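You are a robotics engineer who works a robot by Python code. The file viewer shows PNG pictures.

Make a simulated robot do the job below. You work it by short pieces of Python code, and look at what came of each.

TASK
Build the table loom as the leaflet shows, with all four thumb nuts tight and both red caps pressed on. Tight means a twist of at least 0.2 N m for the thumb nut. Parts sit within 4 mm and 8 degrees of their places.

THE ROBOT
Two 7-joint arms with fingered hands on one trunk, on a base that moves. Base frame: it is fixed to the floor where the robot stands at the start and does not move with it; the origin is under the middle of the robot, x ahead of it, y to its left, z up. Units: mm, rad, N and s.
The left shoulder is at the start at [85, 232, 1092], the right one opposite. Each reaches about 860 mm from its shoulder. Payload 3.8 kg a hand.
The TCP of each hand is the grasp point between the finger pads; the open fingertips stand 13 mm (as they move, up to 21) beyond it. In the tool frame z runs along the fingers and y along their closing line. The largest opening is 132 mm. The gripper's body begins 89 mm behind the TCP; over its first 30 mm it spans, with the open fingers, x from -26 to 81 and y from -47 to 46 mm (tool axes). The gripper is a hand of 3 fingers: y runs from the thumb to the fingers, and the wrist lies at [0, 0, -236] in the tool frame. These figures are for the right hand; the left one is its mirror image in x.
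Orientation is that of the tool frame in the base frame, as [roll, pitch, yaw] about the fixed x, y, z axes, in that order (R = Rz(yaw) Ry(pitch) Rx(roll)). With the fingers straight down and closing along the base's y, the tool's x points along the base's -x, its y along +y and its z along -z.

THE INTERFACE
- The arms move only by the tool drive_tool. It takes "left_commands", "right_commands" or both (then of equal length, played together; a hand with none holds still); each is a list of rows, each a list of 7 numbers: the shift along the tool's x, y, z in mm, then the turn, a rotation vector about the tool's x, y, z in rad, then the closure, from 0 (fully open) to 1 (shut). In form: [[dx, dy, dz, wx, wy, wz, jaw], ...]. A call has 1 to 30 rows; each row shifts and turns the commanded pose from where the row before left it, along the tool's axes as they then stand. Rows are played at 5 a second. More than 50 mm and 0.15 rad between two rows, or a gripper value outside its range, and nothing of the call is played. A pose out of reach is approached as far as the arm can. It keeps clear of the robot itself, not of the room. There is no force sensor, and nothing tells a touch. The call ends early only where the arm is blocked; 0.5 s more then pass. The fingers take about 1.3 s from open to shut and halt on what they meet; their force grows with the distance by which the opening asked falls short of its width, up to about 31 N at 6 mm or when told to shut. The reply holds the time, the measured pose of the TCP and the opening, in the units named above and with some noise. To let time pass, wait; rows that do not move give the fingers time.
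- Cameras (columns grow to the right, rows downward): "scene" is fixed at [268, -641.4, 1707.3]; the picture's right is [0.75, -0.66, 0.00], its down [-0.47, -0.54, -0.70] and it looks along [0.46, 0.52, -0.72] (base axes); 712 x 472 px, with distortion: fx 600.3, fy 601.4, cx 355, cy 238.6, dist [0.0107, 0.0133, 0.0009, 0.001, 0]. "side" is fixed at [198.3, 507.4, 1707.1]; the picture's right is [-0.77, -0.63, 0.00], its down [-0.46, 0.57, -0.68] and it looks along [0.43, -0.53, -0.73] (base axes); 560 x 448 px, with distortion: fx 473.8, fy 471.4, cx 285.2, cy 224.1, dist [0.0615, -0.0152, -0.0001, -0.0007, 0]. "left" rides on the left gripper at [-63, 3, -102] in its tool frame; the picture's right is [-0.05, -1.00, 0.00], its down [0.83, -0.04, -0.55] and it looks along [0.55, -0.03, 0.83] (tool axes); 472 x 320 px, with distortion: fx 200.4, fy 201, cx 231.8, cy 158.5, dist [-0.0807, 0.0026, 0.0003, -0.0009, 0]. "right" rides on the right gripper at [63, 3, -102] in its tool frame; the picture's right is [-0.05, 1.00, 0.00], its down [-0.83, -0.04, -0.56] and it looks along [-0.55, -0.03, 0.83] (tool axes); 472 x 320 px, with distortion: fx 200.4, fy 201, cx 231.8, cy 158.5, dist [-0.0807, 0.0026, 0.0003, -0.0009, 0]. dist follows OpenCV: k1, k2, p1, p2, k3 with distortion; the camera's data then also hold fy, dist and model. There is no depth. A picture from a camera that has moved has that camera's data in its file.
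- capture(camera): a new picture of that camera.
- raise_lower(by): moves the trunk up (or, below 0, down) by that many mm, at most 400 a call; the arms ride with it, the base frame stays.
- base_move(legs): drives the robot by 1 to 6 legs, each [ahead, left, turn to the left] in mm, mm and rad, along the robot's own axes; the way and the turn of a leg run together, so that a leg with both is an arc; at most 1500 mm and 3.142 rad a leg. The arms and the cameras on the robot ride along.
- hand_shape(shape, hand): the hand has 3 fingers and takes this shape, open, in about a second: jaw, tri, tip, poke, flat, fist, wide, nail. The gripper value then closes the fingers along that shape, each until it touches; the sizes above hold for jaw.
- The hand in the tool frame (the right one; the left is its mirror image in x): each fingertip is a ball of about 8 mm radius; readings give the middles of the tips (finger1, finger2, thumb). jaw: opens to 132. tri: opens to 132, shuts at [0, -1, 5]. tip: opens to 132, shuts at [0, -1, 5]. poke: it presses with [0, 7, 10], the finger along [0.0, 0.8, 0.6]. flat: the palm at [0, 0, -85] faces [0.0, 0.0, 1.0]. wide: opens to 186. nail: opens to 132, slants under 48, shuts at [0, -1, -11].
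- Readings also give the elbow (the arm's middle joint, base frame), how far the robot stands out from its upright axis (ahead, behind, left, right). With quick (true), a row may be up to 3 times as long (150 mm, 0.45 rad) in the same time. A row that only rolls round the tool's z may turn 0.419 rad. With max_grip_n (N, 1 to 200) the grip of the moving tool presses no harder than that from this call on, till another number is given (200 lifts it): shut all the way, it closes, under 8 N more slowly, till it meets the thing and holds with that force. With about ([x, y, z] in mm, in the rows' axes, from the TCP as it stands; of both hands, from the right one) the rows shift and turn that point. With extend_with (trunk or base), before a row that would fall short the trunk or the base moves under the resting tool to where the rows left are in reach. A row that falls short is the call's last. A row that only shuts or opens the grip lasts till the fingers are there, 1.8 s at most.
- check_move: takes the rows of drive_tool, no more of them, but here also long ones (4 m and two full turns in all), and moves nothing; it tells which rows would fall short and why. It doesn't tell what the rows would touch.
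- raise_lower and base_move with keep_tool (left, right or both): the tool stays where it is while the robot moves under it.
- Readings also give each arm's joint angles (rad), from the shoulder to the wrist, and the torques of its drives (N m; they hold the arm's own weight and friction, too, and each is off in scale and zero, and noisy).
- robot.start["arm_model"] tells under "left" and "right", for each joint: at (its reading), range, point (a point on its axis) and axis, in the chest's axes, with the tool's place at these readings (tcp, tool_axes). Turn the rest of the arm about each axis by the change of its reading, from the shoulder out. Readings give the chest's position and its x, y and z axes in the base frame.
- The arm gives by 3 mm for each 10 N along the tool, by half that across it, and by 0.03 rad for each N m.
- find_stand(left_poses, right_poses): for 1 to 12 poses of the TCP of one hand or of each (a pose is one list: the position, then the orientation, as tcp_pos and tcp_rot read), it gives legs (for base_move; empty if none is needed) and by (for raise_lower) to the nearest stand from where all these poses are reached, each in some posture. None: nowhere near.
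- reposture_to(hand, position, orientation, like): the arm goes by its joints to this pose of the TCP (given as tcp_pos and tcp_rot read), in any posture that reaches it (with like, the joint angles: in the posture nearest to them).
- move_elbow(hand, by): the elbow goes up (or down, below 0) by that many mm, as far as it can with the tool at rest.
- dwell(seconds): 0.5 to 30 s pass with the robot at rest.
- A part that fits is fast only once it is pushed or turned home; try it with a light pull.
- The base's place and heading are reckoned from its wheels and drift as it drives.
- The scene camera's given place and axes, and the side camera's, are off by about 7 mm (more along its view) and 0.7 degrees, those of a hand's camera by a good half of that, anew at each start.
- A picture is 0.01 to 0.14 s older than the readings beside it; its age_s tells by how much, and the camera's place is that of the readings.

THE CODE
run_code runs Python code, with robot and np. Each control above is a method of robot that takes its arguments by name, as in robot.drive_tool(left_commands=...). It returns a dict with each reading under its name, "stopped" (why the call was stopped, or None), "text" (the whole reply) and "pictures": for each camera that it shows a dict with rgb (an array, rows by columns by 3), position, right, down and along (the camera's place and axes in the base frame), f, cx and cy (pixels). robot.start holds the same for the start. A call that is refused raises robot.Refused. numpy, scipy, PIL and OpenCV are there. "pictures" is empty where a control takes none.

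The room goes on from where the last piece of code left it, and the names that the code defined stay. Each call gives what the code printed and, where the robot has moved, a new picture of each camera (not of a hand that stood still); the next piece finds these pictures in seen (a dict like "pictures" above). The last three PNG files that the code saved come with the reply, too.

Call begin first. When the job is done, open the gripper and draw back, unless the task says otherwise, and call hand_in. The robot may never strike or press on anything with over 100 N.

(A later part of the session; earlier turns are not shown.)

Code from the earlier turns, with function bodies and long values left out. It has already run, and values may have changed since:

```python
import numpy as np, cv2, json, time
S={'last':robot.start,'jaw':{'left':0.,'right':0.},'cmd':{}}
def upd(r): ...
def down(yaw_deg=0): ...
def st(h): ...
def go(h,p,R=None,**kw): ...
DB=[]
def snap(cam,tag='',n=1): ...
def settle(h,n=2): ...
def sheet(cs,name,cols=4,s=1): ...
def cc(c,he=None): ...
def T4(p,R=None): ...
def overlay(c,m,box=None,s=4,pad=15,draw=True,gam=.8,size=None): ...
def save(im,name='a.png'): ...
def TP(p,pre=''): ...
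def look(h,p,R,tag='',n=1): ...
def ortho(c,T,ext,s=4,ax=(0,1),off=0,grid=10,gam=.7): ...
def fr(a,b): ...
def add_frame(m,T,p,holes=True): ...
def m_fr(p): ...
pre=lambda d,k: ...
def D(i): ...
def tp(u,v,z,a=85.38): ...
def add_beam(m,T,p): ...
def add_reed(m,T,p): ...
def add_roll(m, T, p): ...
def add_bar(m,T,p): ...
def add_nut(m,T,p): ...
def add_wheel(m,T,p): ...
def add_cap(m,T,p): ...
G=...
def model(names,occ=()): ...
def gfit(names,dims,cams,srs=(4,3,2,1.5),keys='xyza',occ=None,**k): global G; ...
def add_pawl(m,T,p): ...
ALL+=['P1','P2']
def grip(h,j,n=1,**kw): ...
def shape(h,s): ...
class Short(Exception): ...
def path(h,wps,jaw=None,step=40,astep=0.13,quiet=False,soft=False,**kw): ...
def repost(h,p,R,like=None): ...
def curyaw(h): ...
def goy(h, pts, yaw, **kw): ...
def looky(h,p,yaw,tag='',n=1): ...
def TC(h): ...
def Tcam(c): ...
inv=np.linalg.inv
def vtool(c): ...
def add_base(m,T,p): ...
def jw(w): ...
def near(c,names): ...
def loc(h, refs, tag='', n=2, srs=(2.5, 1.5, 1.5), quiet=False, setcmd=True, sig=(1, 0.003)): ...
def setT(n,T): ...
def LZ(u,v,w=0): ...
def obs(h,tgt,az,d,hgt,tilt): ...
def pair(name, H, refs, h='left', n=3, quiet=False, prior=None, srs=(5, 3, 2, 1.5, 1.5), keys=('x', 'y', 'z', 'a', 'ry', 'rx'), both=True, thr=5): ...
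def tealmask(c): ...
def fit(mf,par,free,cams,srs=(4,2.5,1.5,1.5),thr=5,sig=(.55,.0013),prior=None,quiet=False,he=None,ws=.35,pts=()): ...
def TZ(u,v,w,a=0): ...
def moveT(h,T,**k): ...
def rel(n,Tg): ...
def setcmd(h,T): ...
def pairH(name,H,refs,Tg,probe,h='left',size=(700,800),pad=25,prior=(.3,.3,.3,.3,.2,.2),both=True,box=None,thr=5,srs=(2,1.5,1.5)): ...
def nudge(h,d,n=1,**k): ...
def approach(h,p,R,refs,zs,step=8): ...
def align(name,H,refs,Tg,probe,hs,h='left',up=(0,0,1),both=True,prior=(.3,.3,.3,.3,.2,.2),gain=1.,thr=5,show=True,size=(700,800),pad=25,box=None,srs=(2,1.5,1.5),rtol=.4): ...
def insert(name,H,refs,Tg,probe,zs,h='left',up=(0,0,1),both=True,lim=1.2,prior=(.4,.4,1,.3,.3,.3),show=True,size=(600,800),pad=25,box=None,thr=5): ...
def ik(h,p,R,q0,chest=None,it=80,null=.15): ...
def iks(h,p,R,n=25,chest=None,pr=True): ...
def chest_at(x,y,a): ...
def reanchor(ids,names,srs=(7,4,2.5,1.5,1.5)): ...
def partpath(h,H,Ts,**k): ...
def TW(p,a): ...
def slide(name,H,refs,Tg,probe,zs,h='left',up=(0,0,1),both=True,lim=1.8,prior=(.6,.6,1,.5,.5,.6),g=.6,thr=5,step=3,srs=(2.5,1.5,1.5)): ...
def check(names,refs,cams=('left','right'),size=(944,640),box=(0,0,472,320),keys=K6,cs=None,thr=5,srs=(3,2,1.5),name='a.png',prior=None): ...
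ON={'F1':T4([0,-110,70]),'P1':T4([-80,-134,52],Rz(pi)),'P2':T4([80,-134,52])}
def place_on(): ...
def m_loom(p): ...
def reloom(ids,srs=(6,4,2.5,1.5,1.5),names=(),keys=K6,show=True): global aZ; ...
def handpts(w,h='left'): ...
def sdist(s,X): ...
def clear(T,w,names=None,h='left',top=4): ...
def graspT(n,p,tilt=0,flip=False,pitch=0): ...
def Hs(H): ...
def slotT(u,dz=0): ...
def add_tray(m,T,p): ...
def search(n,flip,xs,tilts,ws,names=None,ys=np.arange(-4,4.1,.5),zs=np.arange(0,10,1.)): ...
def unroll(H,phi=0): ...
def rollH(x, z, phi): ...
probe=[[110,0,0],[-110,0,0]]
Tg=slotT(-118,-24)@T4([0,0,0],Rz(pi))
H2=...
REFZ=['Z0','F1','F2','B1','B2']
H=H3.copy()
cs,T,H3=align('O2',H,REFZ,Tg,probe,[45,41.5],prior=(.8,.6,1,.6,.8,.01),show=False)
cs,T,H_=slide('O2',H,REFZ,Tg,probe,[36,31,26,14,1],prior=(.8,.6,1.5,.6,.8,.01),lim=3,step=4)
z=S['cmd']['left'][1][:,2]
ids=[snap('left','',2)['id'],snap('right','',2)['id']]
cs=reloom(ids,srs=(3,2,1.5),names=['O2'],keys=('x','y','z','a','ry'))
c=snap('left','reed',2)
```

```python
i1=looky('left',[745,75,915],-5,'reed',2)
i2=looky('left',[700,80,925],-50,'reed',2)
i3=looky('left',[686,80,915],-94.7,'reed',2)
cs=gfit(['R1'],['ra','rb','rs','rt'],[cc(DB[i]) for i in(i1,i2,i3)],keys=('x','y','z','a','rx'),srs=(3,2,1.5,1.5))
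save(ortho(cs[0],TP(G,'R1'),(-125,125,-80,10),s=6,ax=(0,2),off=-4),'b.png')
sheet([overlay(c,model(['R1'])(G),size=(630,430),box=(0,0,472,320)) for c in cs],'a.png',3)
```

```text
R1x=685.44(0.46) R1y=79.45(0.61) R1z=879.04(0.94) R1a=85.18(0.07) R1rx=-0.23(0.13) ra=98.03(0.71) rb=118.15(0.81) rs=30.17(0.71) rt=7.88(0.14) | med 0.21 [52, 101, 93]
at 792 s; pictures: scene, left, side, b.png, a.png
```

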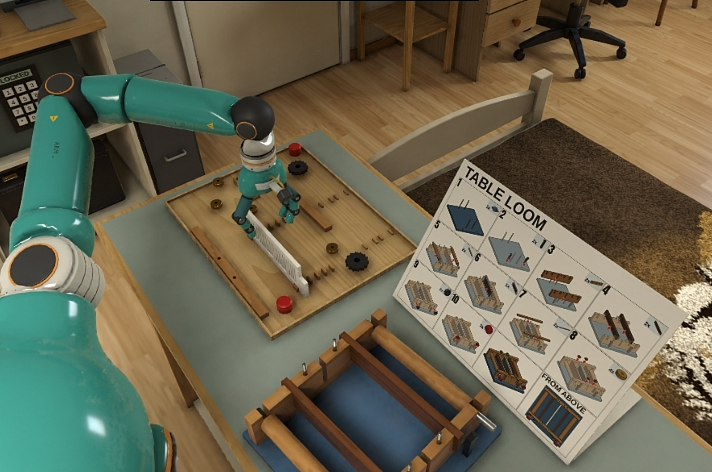

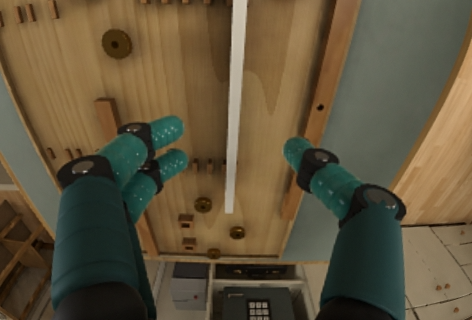

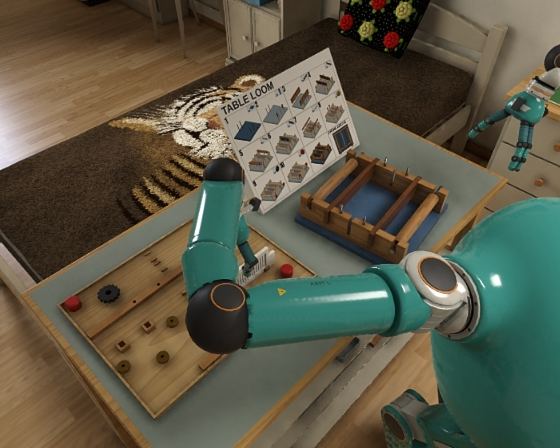

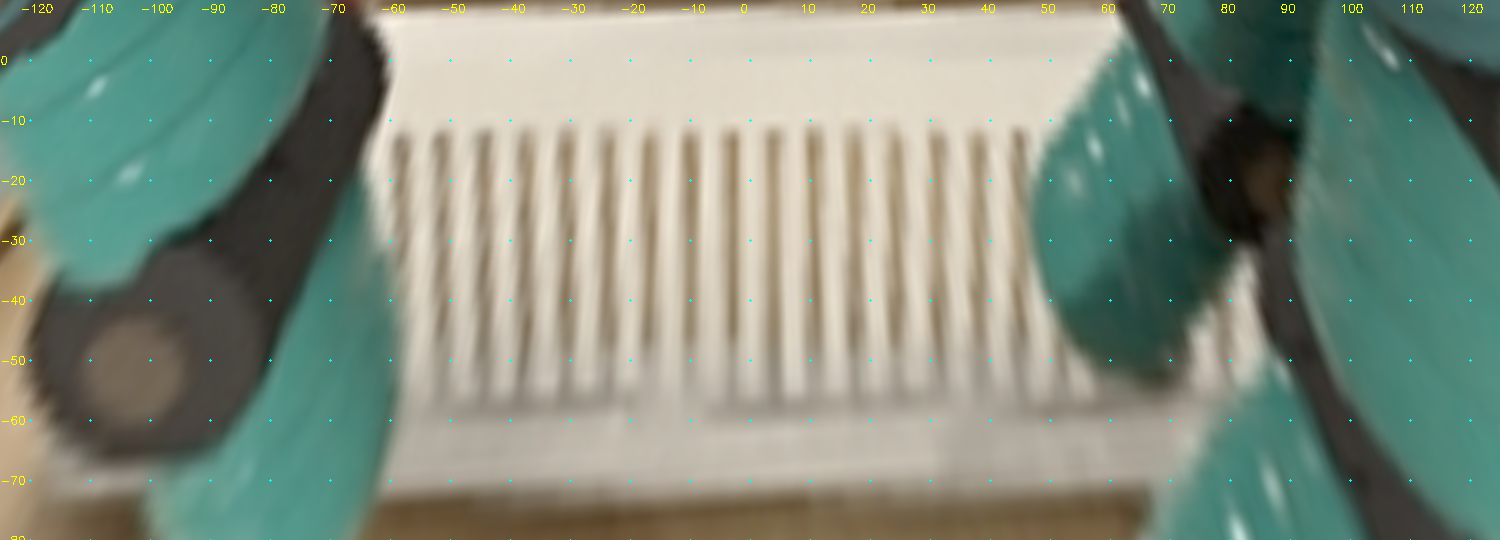

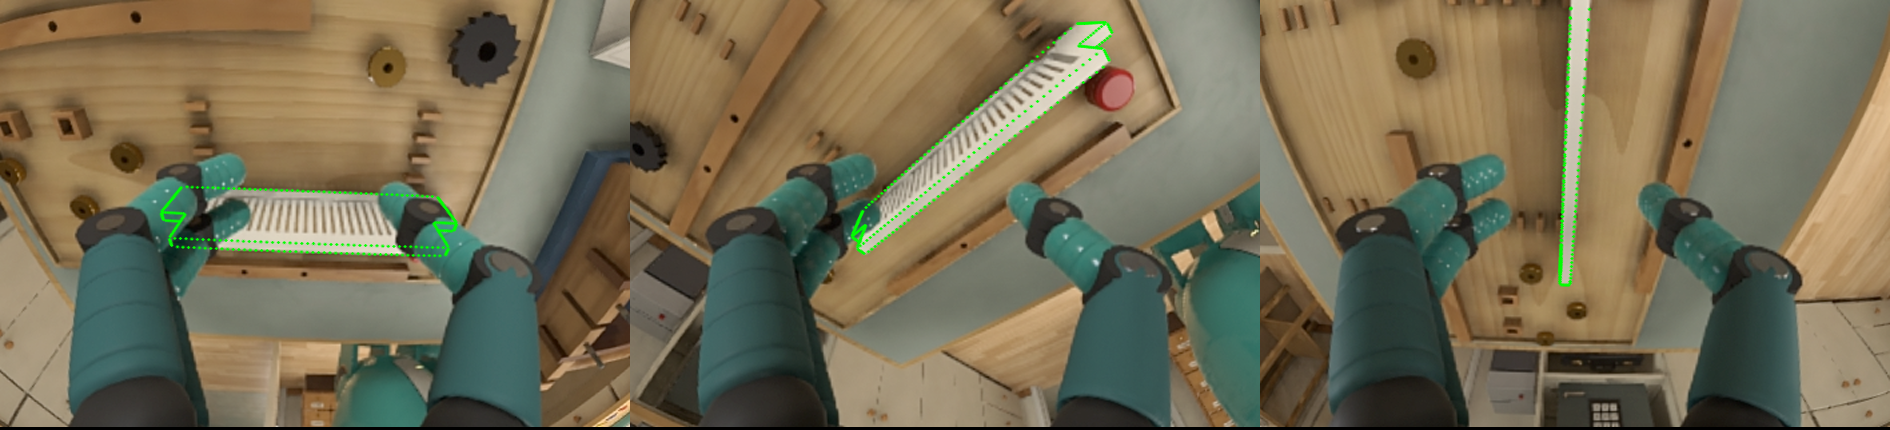

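```python
Tt=graspT('R1',[0,-1.0,-2.0],0,True)
grip('left',jw(22),1)
REFT=['R1','C1','C2','T0','N2','N3']
c,T=approach('left',Tt[:3,3],Tt[:3,:3],REFT,[25,14,4],step=6)
go('left',Tt[:3,3],Tt[:3,:3],step=3);settle('left',1)
c0,T=loc('left',REFT,setcmd=False);H=inv(T)@TP(G,'R1');print(Hs(H))
grip('left',1,1,max_grip_n=6);st('left');print(S['last']['left_fingertips']);grip('left',1,1,max_grip_n=16);st('left');print(S['last']['left_fingertips'])
ALL.remove('R1');REFT.remove('R1')
nudge('left',[0,0,30],8);settle('left',1)
cs,T,H2=pair('R1',H,REFT,both=False,prior=(1,1,1,2,2,3));print(Hs(H2))
save(overlay(cs[0],model(['R1']+REFT)(G),box=(0,0,472,320),size=(944,640)),'a.png')
```

```text
25 off [-1.64 -0.48  1.14] [-0.14  0.14 -0.2 ]
14 off [ 0.11  0.47 -0.68] [-0.18  0.14 -0.16]
4 off [ 1.11 -0.24 -0.48] [-0.18  0.18 -0.22]
left pos [686.4  78.9 876.6] err [-0.05 -0.46 -0.44] [-0.18 -0.07 -0.26] w 21.6 q [ 2.12  1.88 -1.74  2.03 -1.37  1.36 -2.32] t 797.8
 | med 0.3 [380]
vis [685.98  79.29 875.87] -cmd [-0.47 -0.07 -1.17] [-0.14  0.18 -0.25] -meas [-0.32  0.29 -0.63]
[ 0.1  -0.55 -3.17  0.17  0.16  0.25]
left pos [686.5  79.  876.3] err [ 0.05 -0.36 -0.74] [-0.18 -0.07 -0.26] w 3.3 q [ 2.12  1.88 -1.74  2.03 -1.37  1.36 -2.32] t 799.3
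[[-11.7, 8.8, 4.9], [12.0, 7.8, 5.9], [0.3, -12.7, 4.1]]
left pos [686.6  79.  876.3] err [ 0.15 -0.36 -0.74] [-0.18 -0.07 -0.26] w 3.3 q [ 2.12  1.88 -1.74  2.03 -1.37  1.36 -2.32] t 800.0
[[-12.6, 8.7, 4.4], [12.3, 8.2, 4.4], [0.2, -11.5, 3.8]]
R1x=685.03(0.17) R1y=79.49(0.96) R1z=909.10(0.81) R1a=85.55(0.07) R1ry=0.31(0.59) R1rx=0.43(0.15) | med 0.22 [374]
[ 0.02 -1.35 -3.28 -0.52 -0.15  0.55]
at 802 s; pictures: scene, left, side, a.png
```

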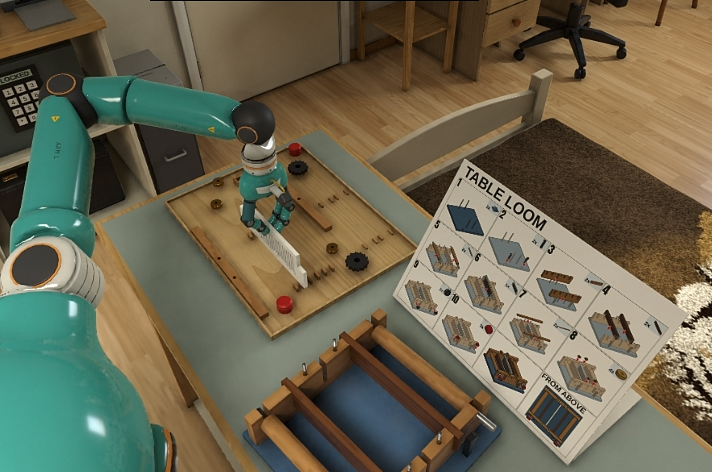

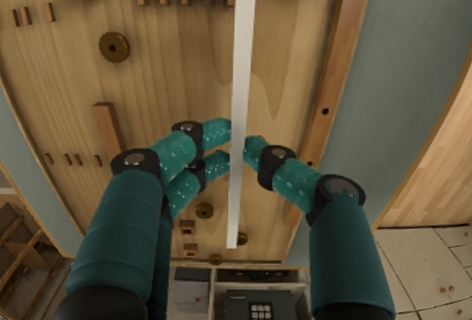

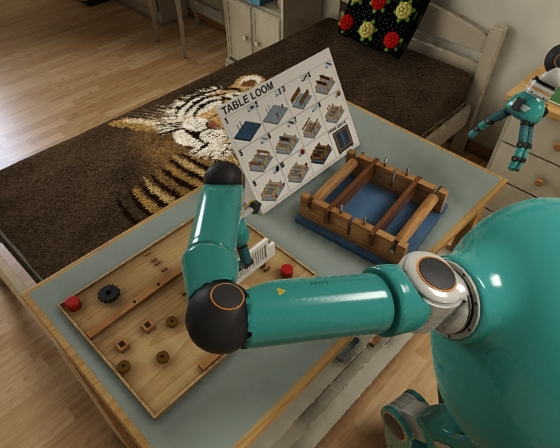

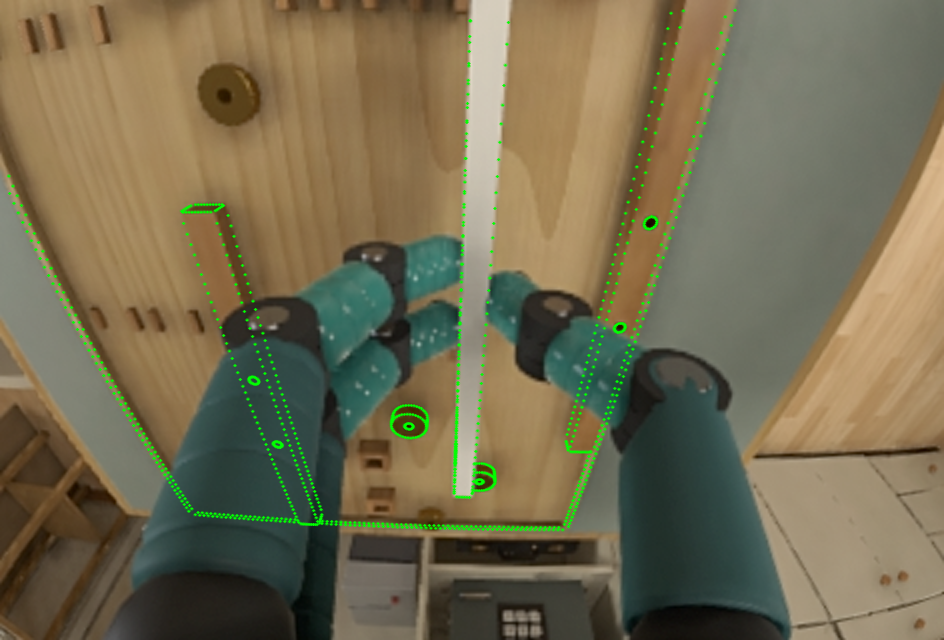

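```python
H=H2.copy()
Tg=slotT(0,22)
partpath('left',H,[TW([685,79,1010],85.5),TW([660,-100,1012],89),T4([0,0,100])@Tg,T4([0,0,58])@Tg],step=25)
p,R=obs('right',LZ(0,-115,70),72,140,60,27);go('right',p,R);settle('right',1)
cs,T,H2=pair('R1',H,REFZ,prior=(1,1,1,1.5,1.5,2));print(Hs(H2));print(inv(Tg)@TP(G,'R1'))
sheet([overlay(c,model(['R1']+REFZ)(G),box=(100,60,380,300),size=(840,720)) for c in cs],'a.png',2)
```

```text
left pos [ 578.5 -320.8  964.5] err [-0.26 -1.35 -1.61] [ 0.02  0.03 -0.28] w 2.7 q [ 2.42  0.78 -1.57  1.7  -1.15  1.45 -1.38] t 807.5
right pos [ 539.4 -570.3  950.1] err [ 0.14 -3.53  1.1 ] [-0.15  0.13  0.1 ] w 132.0 q [ 1.83  1.53 -1.16  1.7   2.15 -1.39 -2.59] t 808.9
R1x=576.77(0.11) R1y=-321.22(0.52) R1z=967.57(0.27) R1a=92.11(0.06) R1ry=0.54(0.17) R1rx=0.26(0.15) | med 0.31 [306, 845]
[ 0.36 -1.28 -3.28 -0.65 -0.62  0.62]
[[ 1.    0.    0.01 -1.71]
 [-0.    1.   -0.    0.68]
 [-0.01  0.    1.   56.19]
 [ 0.    0.    0.    1.  ]]
at 809 s; pictures: scene, right, left, side, a.png
```

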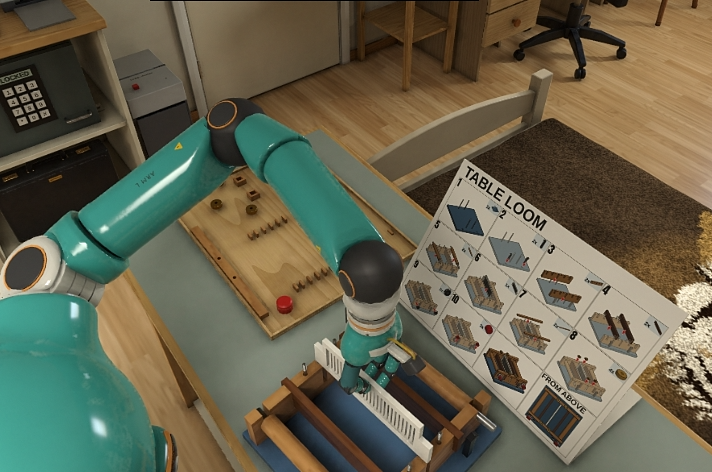

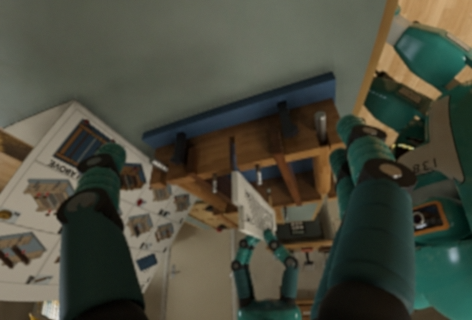

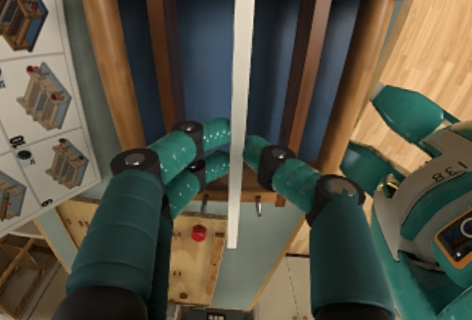

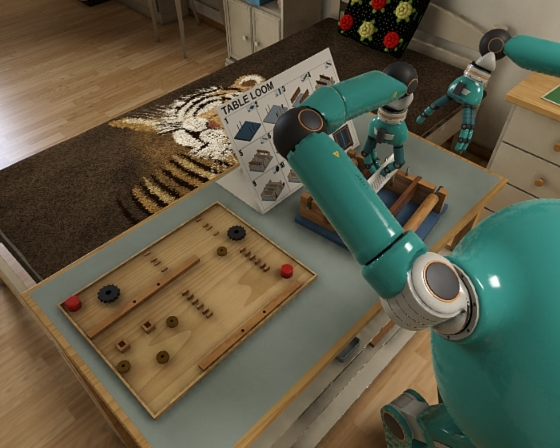

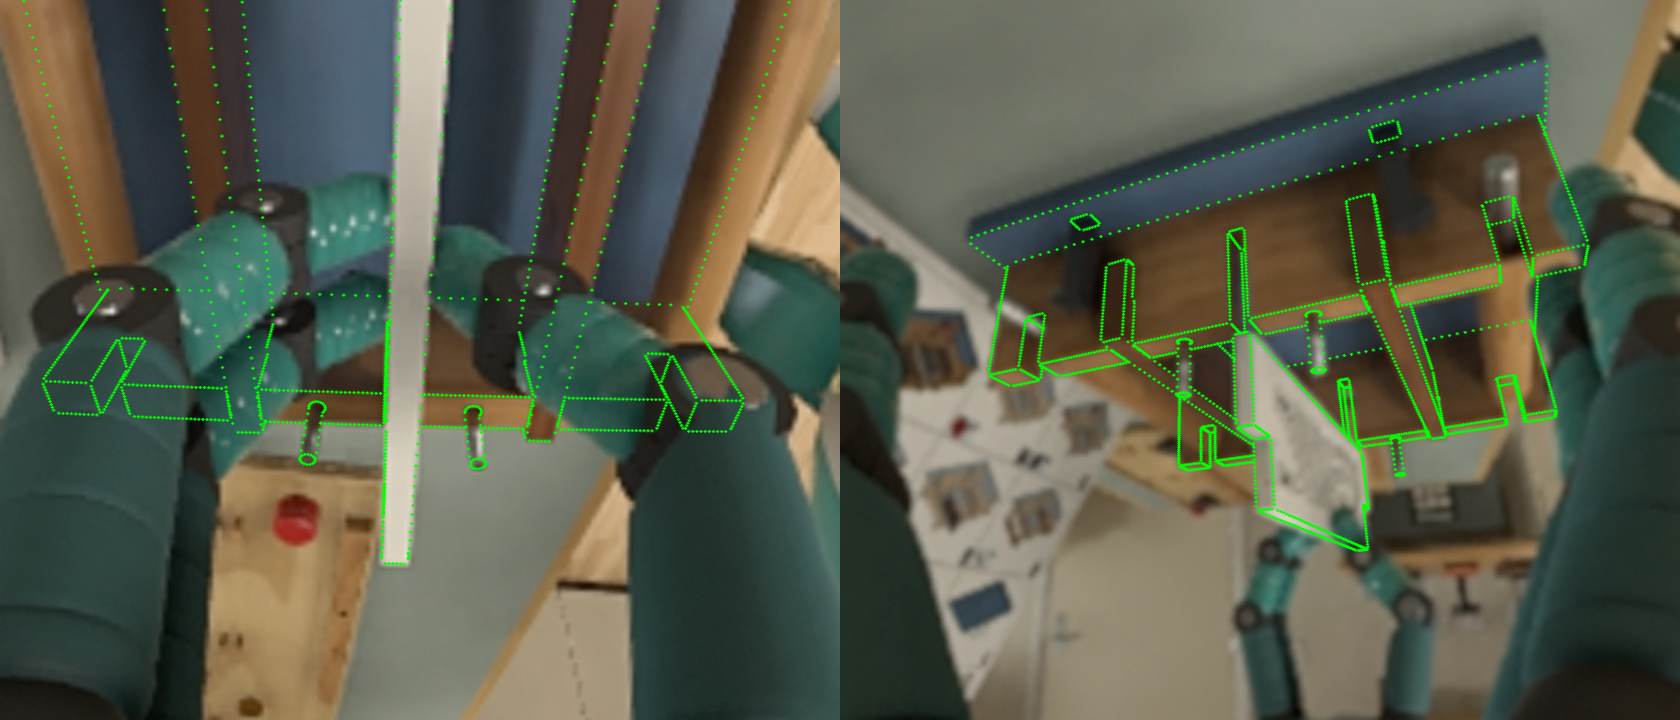

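```python
H=H2.copy();setcmd('left',T)
probe=[[110,0,-72],[-110,0,-72]]
cs,T,H2=align('R1',H,REFZ,Tg,probe,[57,54,51.5],prior=(.5,.5,.8,.4,.8,.8),show=False)
cs,T,H_=slide('R1',H,REFZ,Tg,probe,[48,45,38,25,12,1],lim=2,step=3)
sheet([overlay(c,model(['R1']+REFZ)(G),box=(100,60,380,300),size=(840,720)) for c in cs],'a.png',2)
```

```text
57 err [[1.14, 0.5, 0.13], [1.15, -0.56, 0.5]] rot [-0.13  0.1   0.28]
54 err [[-0.37, 0.41, 0.13], [-0.37, -0.38, 0.11]] rot [-0.13 -0.01  0.21]
51.5 err [[0.85, 0.22, -0.14], [0.86, -0.73, 0.6]] rot [-0.12  0.19  0.25]
48 err [[0.5, 0.4, -0.3], [0.5, -0.3, -0.1]] rot [-0.2  0.   0.2] slip [ 0.2 -0.  -0.1] tq [15.89, 4.54, 5.21] cam2 [ 503.4 -665.1 1013.3]
45 err [[0.4, -0.0, 0.2], [0.4, -0.3, 0.1]] rot [-0.1 -0.   0.1] slip [-0.   0.1 -0.3] tq [15.8, 4.21, 5.64] cam2 [ 503.3 -665.  1012.7]
38 err [[-0.5, 0.2, 1.2], [-0.5, 0.0, 1.2]] rot [-0.1 -0.   0. ] slip [-0.3  0.  -0.6] tq [16.2, 4.48, 5.37] cam2 [ 503.4 -665.2 1013.2]
25 err [[0.2, 0.0, 1.9], [0.2, -0.2, 1.7]] rot [-0.1 -0.1  0. ] slip [-0.3 -0.  -0.5] tq [16.23, 4.23, 5.47] cam2 [ 503.3 -665.2 1013.3]
12 err [[-0.8, -0.3, 0.2], [-0.8, -0.3, 0.2]] rot [-0.2 -0.  -0. ] slip [-0.5  0.  -0.4] tq [15.97, 4.09, 5.37] cam2 [ 503.2 -665.  1013.2]
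1 err [[-0.8, -0.2, 0.7], [-0.8, 0.1, 1.1]] rot [-0.4  0.1 -0.1] slip [-0.3  0.1 -0.7] tq [16.29, 3.88, 5.79] cam2 [ 503.5 -665.2 1013.3]
at 820 s; pictures: scene, left, side, a.png
```

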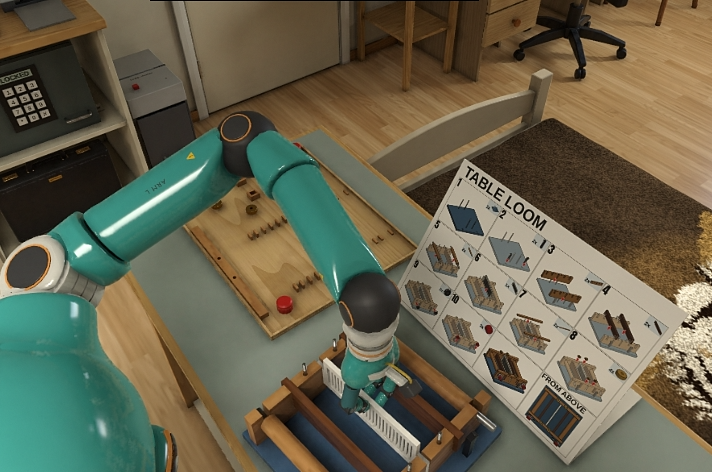

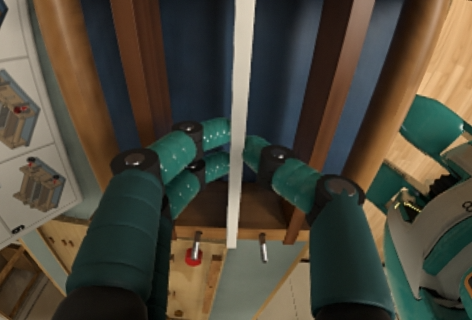

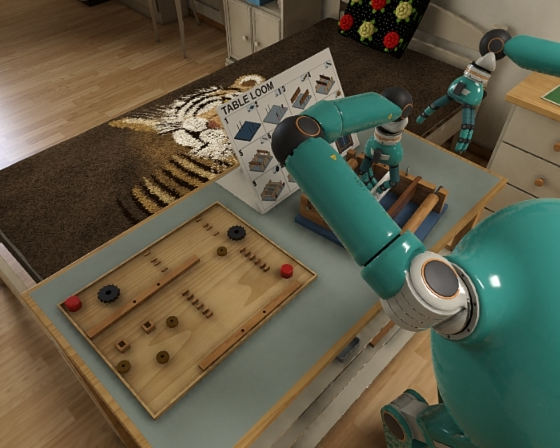

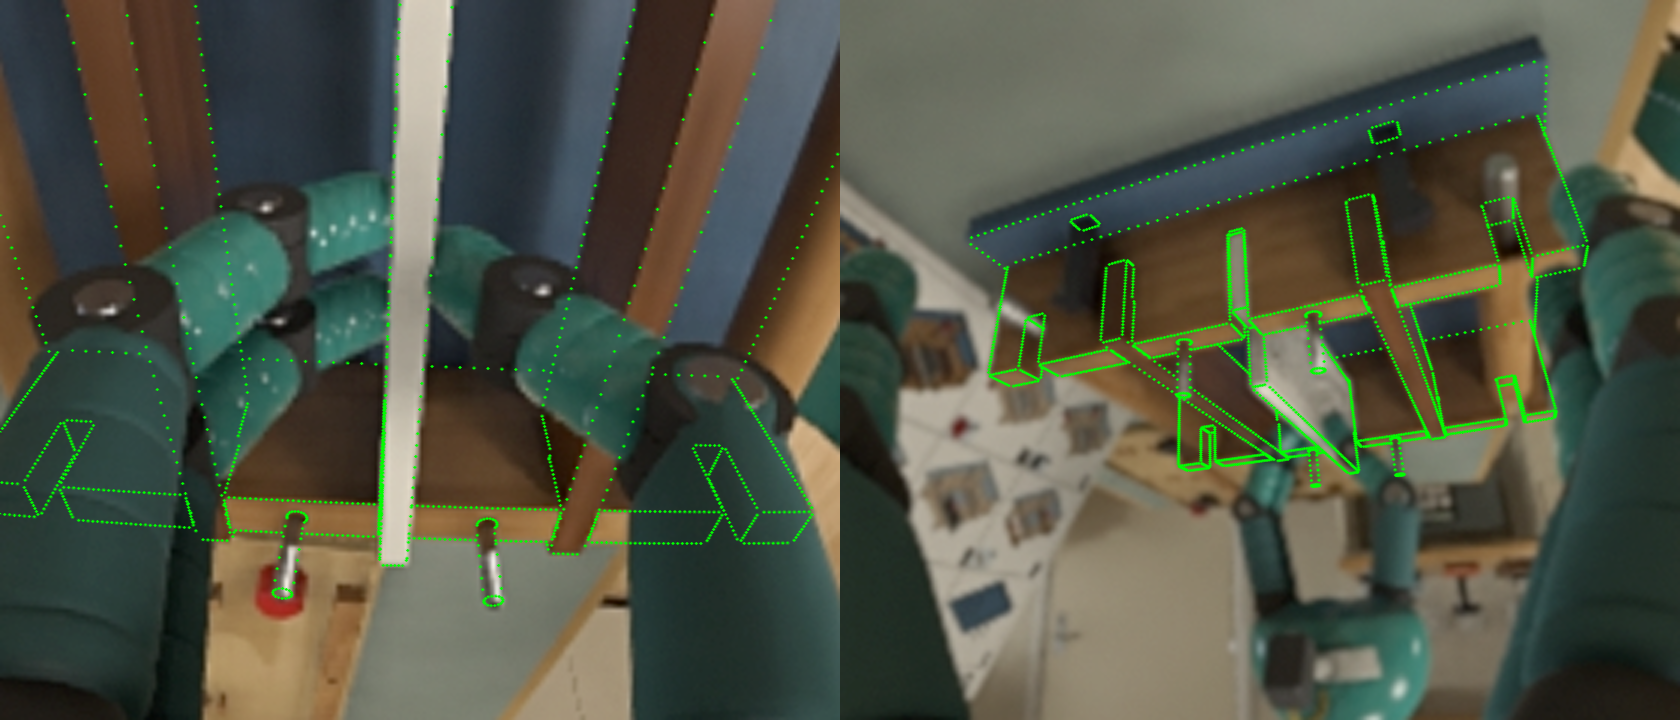

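```python
nudge('left',[0,1.0,-2.8]);settle('left',1)
grip('left',jw(24),2,max_grip_n=8)
nudge('left',[0,0,45],4);settle('left',1)
setT('R1',Tg);ALL.append('R1');ON['R1']=inv(TP(G,'Z0'))@Tg
ids=[snap('left','',2)['id'],snap('right','',2)['id']]
cs=reloom(ids,srs=(3,2,1.5),names=['R1'])
for fl in(False,True):
  for n in('C1','C2'):
    print(n,fl,search(n,fl,[0],[-10,-5,0,5,10],[24],zs=np.arange(-2,6,1.),ys=np.arange(-3,3.1,1)))
```

```text
Z0x=577.88(0.44) Z0y=-318.82(0.44) Z0a=2.37(0.06) | med 0.32 [436, 1073]
R1 on base [-0.87 -1.1  92.86] [89.87  0.33 -0.34]
C1 False [(np.float64(-1.4), 24, 0, -10, np.float64(3.0), np.float64(5.0)), (np.float64(0.1), 24, 0, -5, np.float64(3.0), np.float64(5.0)), (np.float64(0.9), 24, 0, 0, np.float64(3.0), np.float64(4.0)), (np.float64(2.2), 24, 0, 5, np.float64(1.0), np.float64(5.0)), (np.float64(1.4), 24, 0, 10, np.float64(-2.0), np.float64(5.0))]
C2 False [(np.float64(0.4), 24, 0, -10, np.float64(-1.0), np.float64(5.0)), (np.float64(2.1), 24, 0, -5, np.float64(0.0), np.float64(5.0)), (np.float64(2.8), 24, 0, 0, np.float64(0.0), np.float64(4.0)), (np.float64(3.0), 24, 0, 5, np.float64(0.0), np.float64(5.0)), (np.float64(1.2), 24, 0, 10, np.float64(-2.0), np.float64(5.0))]
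C1 True [(np.float64(-0.0), 24, 0, -10, np.float64(3.0), np.float64(5.0)), (np.float64(0.8), 24, 0, -5, np.float64(2.0), np.float64(5.0)), (np.float64(1.9), 24, 0, 0, np.float64(1.0), np.float64(5.0)), (np.float64(2.2), 24, 0, 5, np.float64(-2.0), np.float64(5.0)), (np.float64(0.6), 24, 0, 10, np.float64(-3.0), np.float64(5.0))]
C2 True [(np.float64(1.2), 24, 0, -10, np.float64(-1.0), np.float64(5.0)), (np.float64(3.0), 24, 0, -5, np.float64(0.0), np.float64(5.0)), (np.float64(2.8), 24, 0, 0, np.float64(-1.0), np.float64(4.0)), (np.float64(2.1), 24, 0, 5, np.float64(-2.0), np.float64(5.0)), (np.float64(0.4), 24, 0, 10, np.float64(-3.0), np.float64(5.0))]
at 823 s; pictures: scene, left, side, a.png
```

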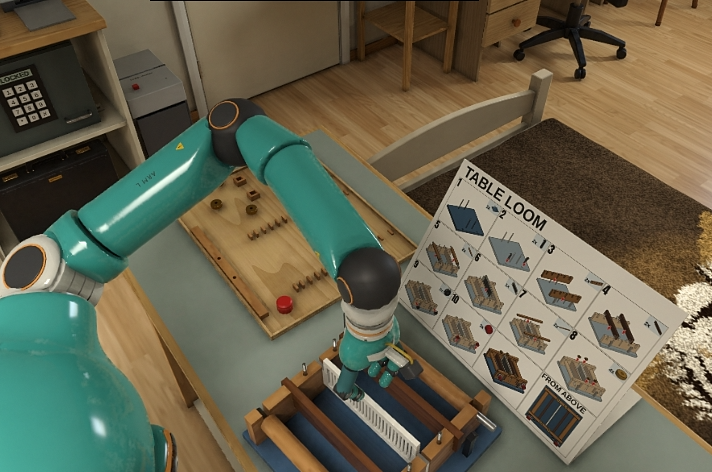

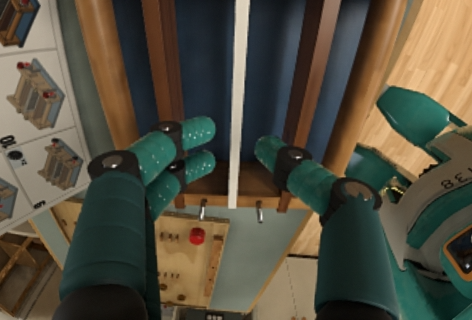

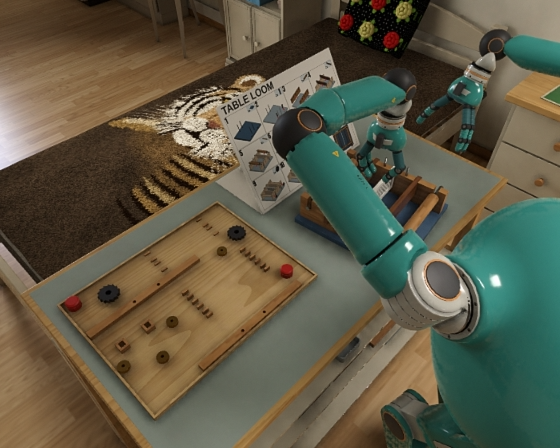

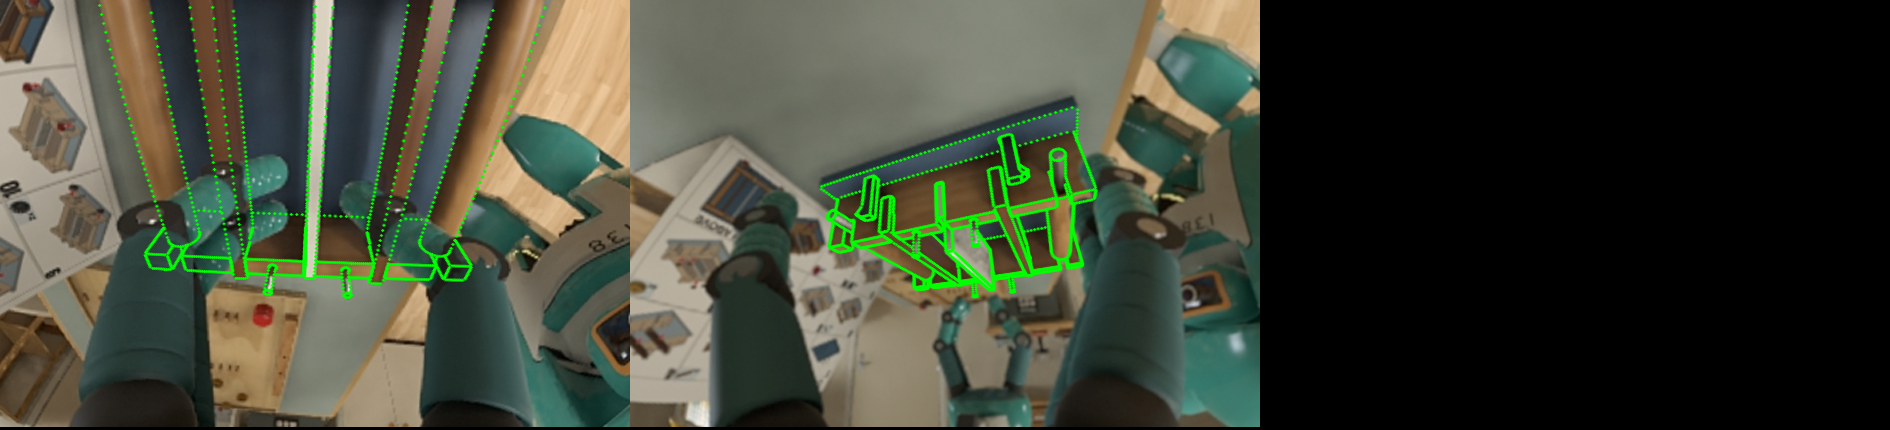

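```python
def bar_target(v): return TZ(0,v,70.3+11.8,0)
for x in(30,-30):
    Tt=graspT('C2',[x,.7,2.0],0,False);print(x,clear(Tt,26,top=5))
    Hh=inv(Tt)@TP(G,'C2');print('   loom',clear(bar_target(-110)@inv(Hh),24,names=['R1','B1','B2','F1','P1','P2'],top=5))
Tt=graspT('C2',[-30,.7,2.0],0,False)
go('right',*obs('right',LZ(0,-115,85),80,150,45,35))
goy('left',[[600,-250,985],[680,-80,985],[800,150,930],Tt[:3,3]+[0,0,60]],86,jaw=jw(27))
REFT=['C2','T0','N3','W1','N4','W2']
settle('left',1);c,T=loc('left',REFT,srs=(4,2.5,1.5,1.5))
save(overlay(c,model(REFT)(G),box=(0,0,472,320),size=(944,640)),'a.png')
```

```text
30 [(0.8, 'floor', ''), (4.2, 'C2', 'thumb'), (4.6, 'C2', 'finger'), (9.5, 'W1', 'thumb'), (42.5, 'N3', 'finger')]
   loom [(5.6, 'R1', 'finger'), (6.3, 'F1', 'thumb'), (7.1, 'F1', 'finger'), (8.3, 'B2', 'finger'), (19.6, 'B2', 'thumb')]
-30 [(0.8, 'floor', ''), (4.2, 'C2', 'thumb'), (4.6, 'C2', 'finger'), (46.1, 'N3', 'finger'), (61.0, 'W1', 'thumb')]
   loom [(3.5, 'R1', 'finger'), (6.3, 'F1', 'thumb'), (7.1, 'F1', 'finger'), (9.0, 'B1', 'finger'), (20.5, 'B1', 'thumb')]
right pos [ 557.3 -582.   949.3] err [ 0.71 -0.56  0.3 ] [0.2  0.09 0.39] w 132.0 q [ 1.76  1.45 -1.13  1.48  2.28 -1.48 -2.88] t 824.3
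left pos [829.1 190.3 882.7] err [-0.64  2.04  1.6 ] [ 0.04 -0.21  0.09] w 26.6 q [ 2.18  1.65 -1.98  1.22 -1.18  1.35  0.22] t 829.9
 | med 0.29 [356]
vis [828.09 190.25 882.37] -cmd [-1.65  1.99  1.27] [ 0.13 -0.2   0.2 ] -meas [-0.81 -0.35 -0.53]
at 830 s; pictures: scene, right, left, side, a.png
```

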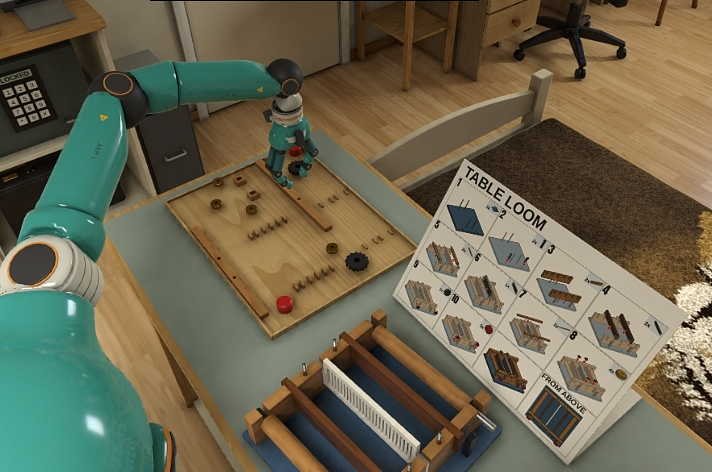

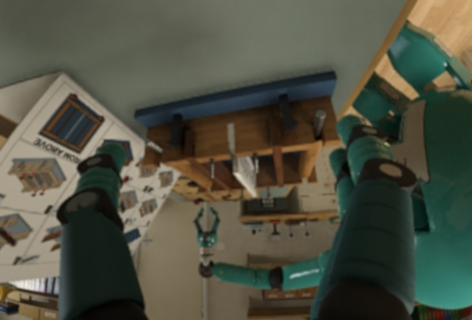

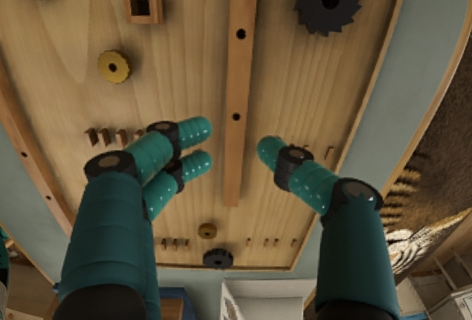

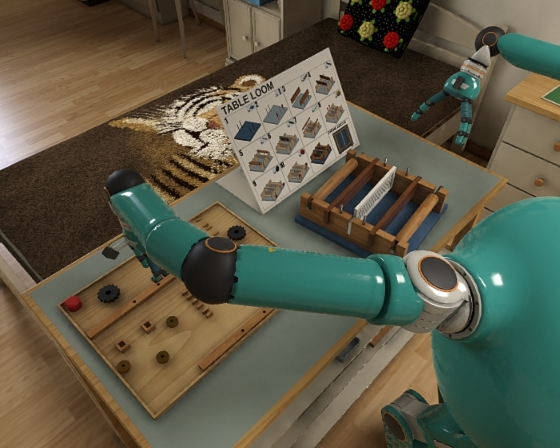

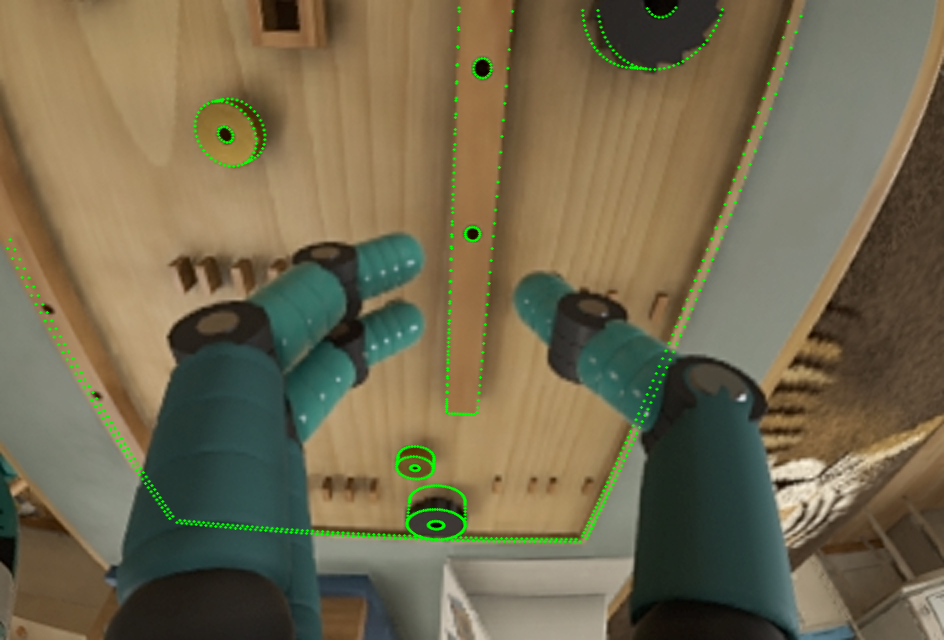

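```python
Tt=graspT('C2',[-33,1.0,1.8],0,False)
c,T=approach('left',Tt[:3,3],Tt[:3,:3],REFT,[25,14,4],step=8)
go('left',Tt[:3,3],Tt[:3,:3],step=3);settle('left',1)
c0,T=loc('left',REFT,setcmd=False);H=inv(T)@TP(G,'C2');print(Hs(H))
grip('left',1,1,max_grip_n=6);st('left');print(S['last']['left_fingertips']);grip('left',1,1,max_grip_n=14);st('left');print(S['last']['left_fingertips'])
ALL.remove('C2');REFT.remove('C2')
nudge('left',[0,0,20],5);settle('left',1)
for k in range(2):
    cs,T,H2=pair('C2',H,REFT,both=False,prior=(1,1,1,2,2,3));print(Hs(H2))
    if k<1: upd(robot.dwell(seconds=3))
save(overlay(cs[0],model(['C2']+REFT)(G),box=(0,0,472,320),size=(944,640)),'a.png')
```

```text
25 off [-0.9  -0.07 -0.18] [-0.19  0.26  0.13]
14 off [ 0.58 -0.14  0.81] [ 0.19 -0.05  0.09]
4 off [ 0.47 -0.2   0.34] [ 0.15 -0.09  0.08]
left pos [830.  184.7 821.6] err [ 0.76 -0.59  0.7 ] [ 0.15 -0.39  0.12] w 26.6 q [ 2.04  1.6  -1.99  1.23 -1.14  1.2   0.22] t 834.6
 | med 0.33 [298]
vis [829.55 185.11 820.48] -cmd [ 0.32 -0.18 -0.42] [ 0.14 -0.1   0.1 ] -meas [-0.35  0.51 -1.12]
[-33.16  -0.72   1.47   0.09   0.15  -0.1 ]
left pos [830.  184.6 821.8] err [ 0.76 -0.69  0.9 ] [ 0.2  -0.45  0.07] w 13.7 q [ 2.04  1.6  -1.99  1.23 -1.14  1.2   0.22] t 836.0
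[[-12.0, 15.6, 4.5], [12.1, 17.4, 5.1], [-0.3, -15.0, 3.3]]
left pos [829.9 184.6 821.7] err [ 0.66 -0.69  0.8 ] [ 0.16 -0.16  0.07] w 13.7 q [ 2.04  1.6  -1.99  1.23 -1.14  1.2   0.22] t 836.6
[[-12.0, 15.6, 4.5], [11.9, 16.1, 4.9], [0.1, -14.7, 4.0]]
C2x=830.30(0.15) C2y=217.85(0.19) C2z=839.29(0.45) C2a=85.24(0.09) C2ry=0.97(0.22) C2rx=2.02(0.93) | med 0.36 [305]
[-33.28   0.92   1.59   2.27   1.09  -0.91]
C2x=830.06(0.15) C2y=217.85(0.19) C2z=838.97(0.45) C2a=85.89(0.10) C2ry=1.59(0.22) C2rx=0.62(2.25) | med 0.33 [295]
[-33.25   1.12   1.78   0.84   1.7   -0.26]
at 841 s; pictures: scene, left, side, a.png
```

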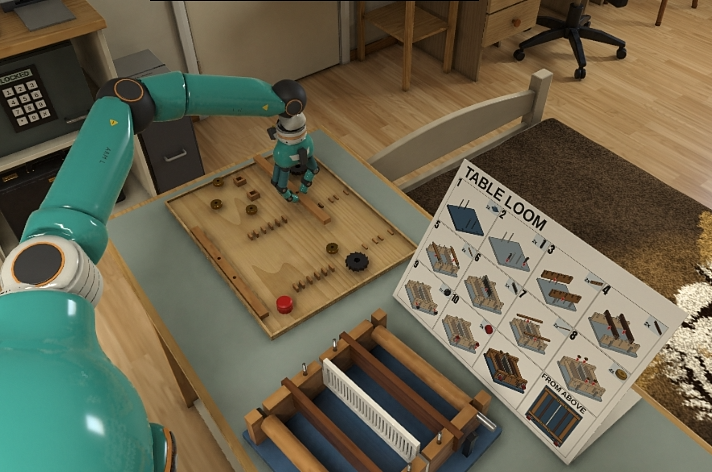

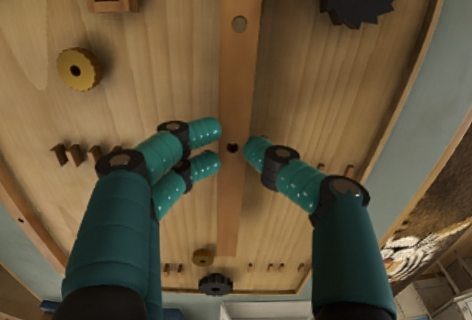

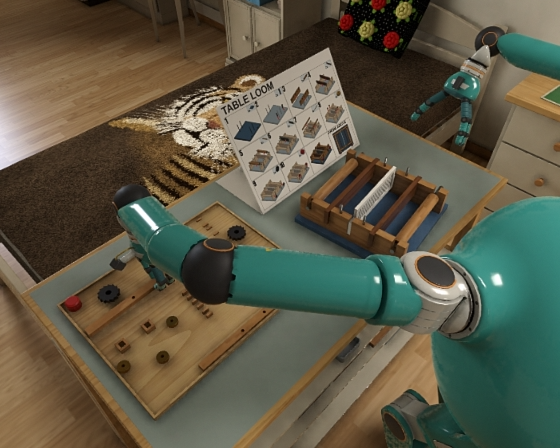

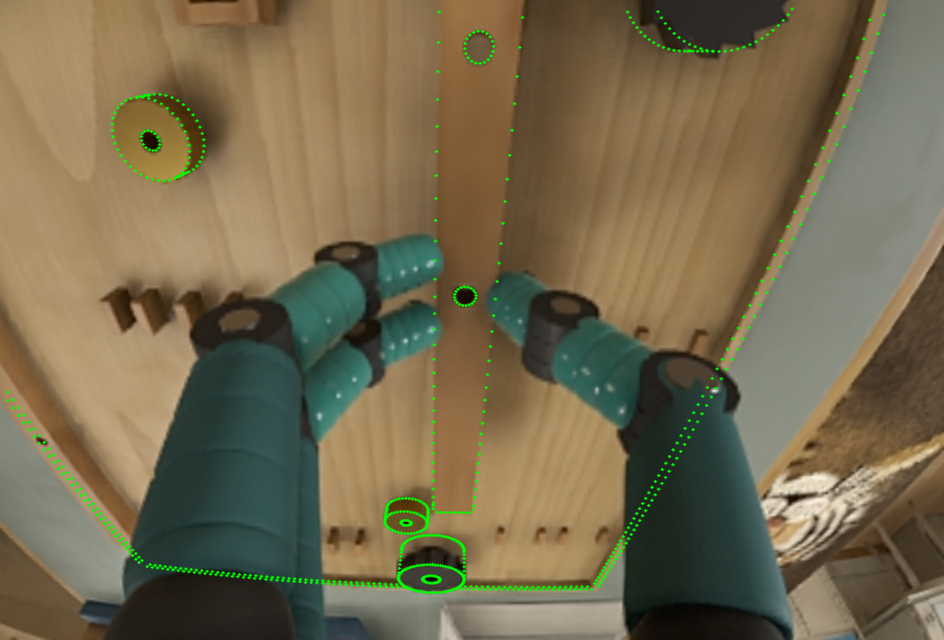

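```python
grip('left',1,1,max_grip_n=22)
for k in range(3):
    cs,T,H2=pair('C2',H2,REFT,both=False,prior=(1,1,1,2,2,2),quiet=True);print(S['last']['clock'],Hs(H2))
    if k<2: upd(robot.dwell(seconds=3))
```

```text
841.7 [-33.26   0.87   1.83   1.35   1.73  -0.57]
844.7 [-33.24   0.64   1.82   1.31   1.75  -0.77]
847.7 [-33.25   0.6    1.81   1.78   1.75  -0.81]
at 848 s; pictures: scene, side
```

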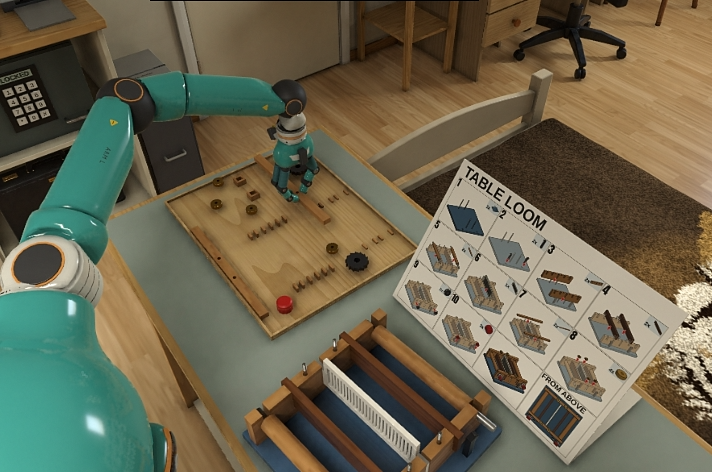

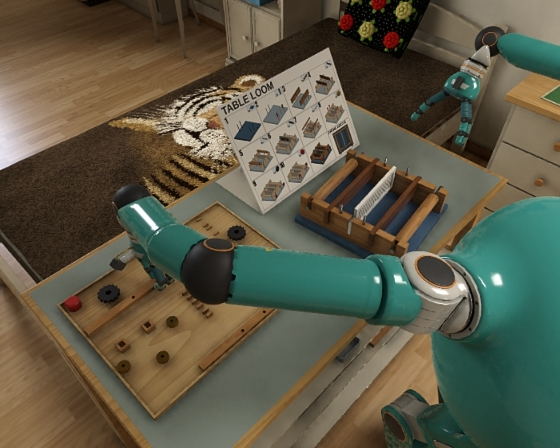

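```python
H=H2.copy()
Tg=bar_target(-110)
nudge('left',[0,0,50],3)
partpath('left',H,[TW([800,150,955],86),TW([730,20,960],40),TW([680,-120,960],2.4),TW([600,-330,960],2.4),T4([0,0,58])@Tg,T4([0,0,36])@Tg],step=25,astep=.1);settle('left',1)
REFZ=['Z0','F1','F2','B1','B2','R1']
cs,T,H2=pair('C2',H,REFZ,prior=(.6,.6,.6,1,1.2,2));print(Hs(H2));print(inv(Tg)@TP(G,'C2'))
sheet([overlay(c,model(['C2']+REFZ)(G),box=b,size=(840,900)) for c,b in zip(cs,[(120,0,360,260),(140,80,340,260)])],'a.png',2)
```

```text
left pos [ 548.5 -430.5  937.9] err [-0.72  0.65 -0.03] [-0.1  -0.34 -0.23] w 13.4 q [ 2.51  0.43 -1.7   1.39 -1.07  1.31  0.2 ] t 856.7
C2x=580.37(0.15) C2y=-430.56(0.11) C2z=935.29(0.16) C2a=1.86(0.07) C2ry=-0.11(0.11) C2rx=0.13(0.63) | med 0.31 [329, 765]
[-32.7   -0.69   2.85   2.11   1.98  -1.07]
[[ 1.    0.01 -0.   -2.14]
 [-0.01  1.   -0.   -1.75]
 [ 0.    0.    1.   34.19]
 [ 0.    0.    0.    1.  ]]
at 857 s; pictures: scene, left, side, a.png
```

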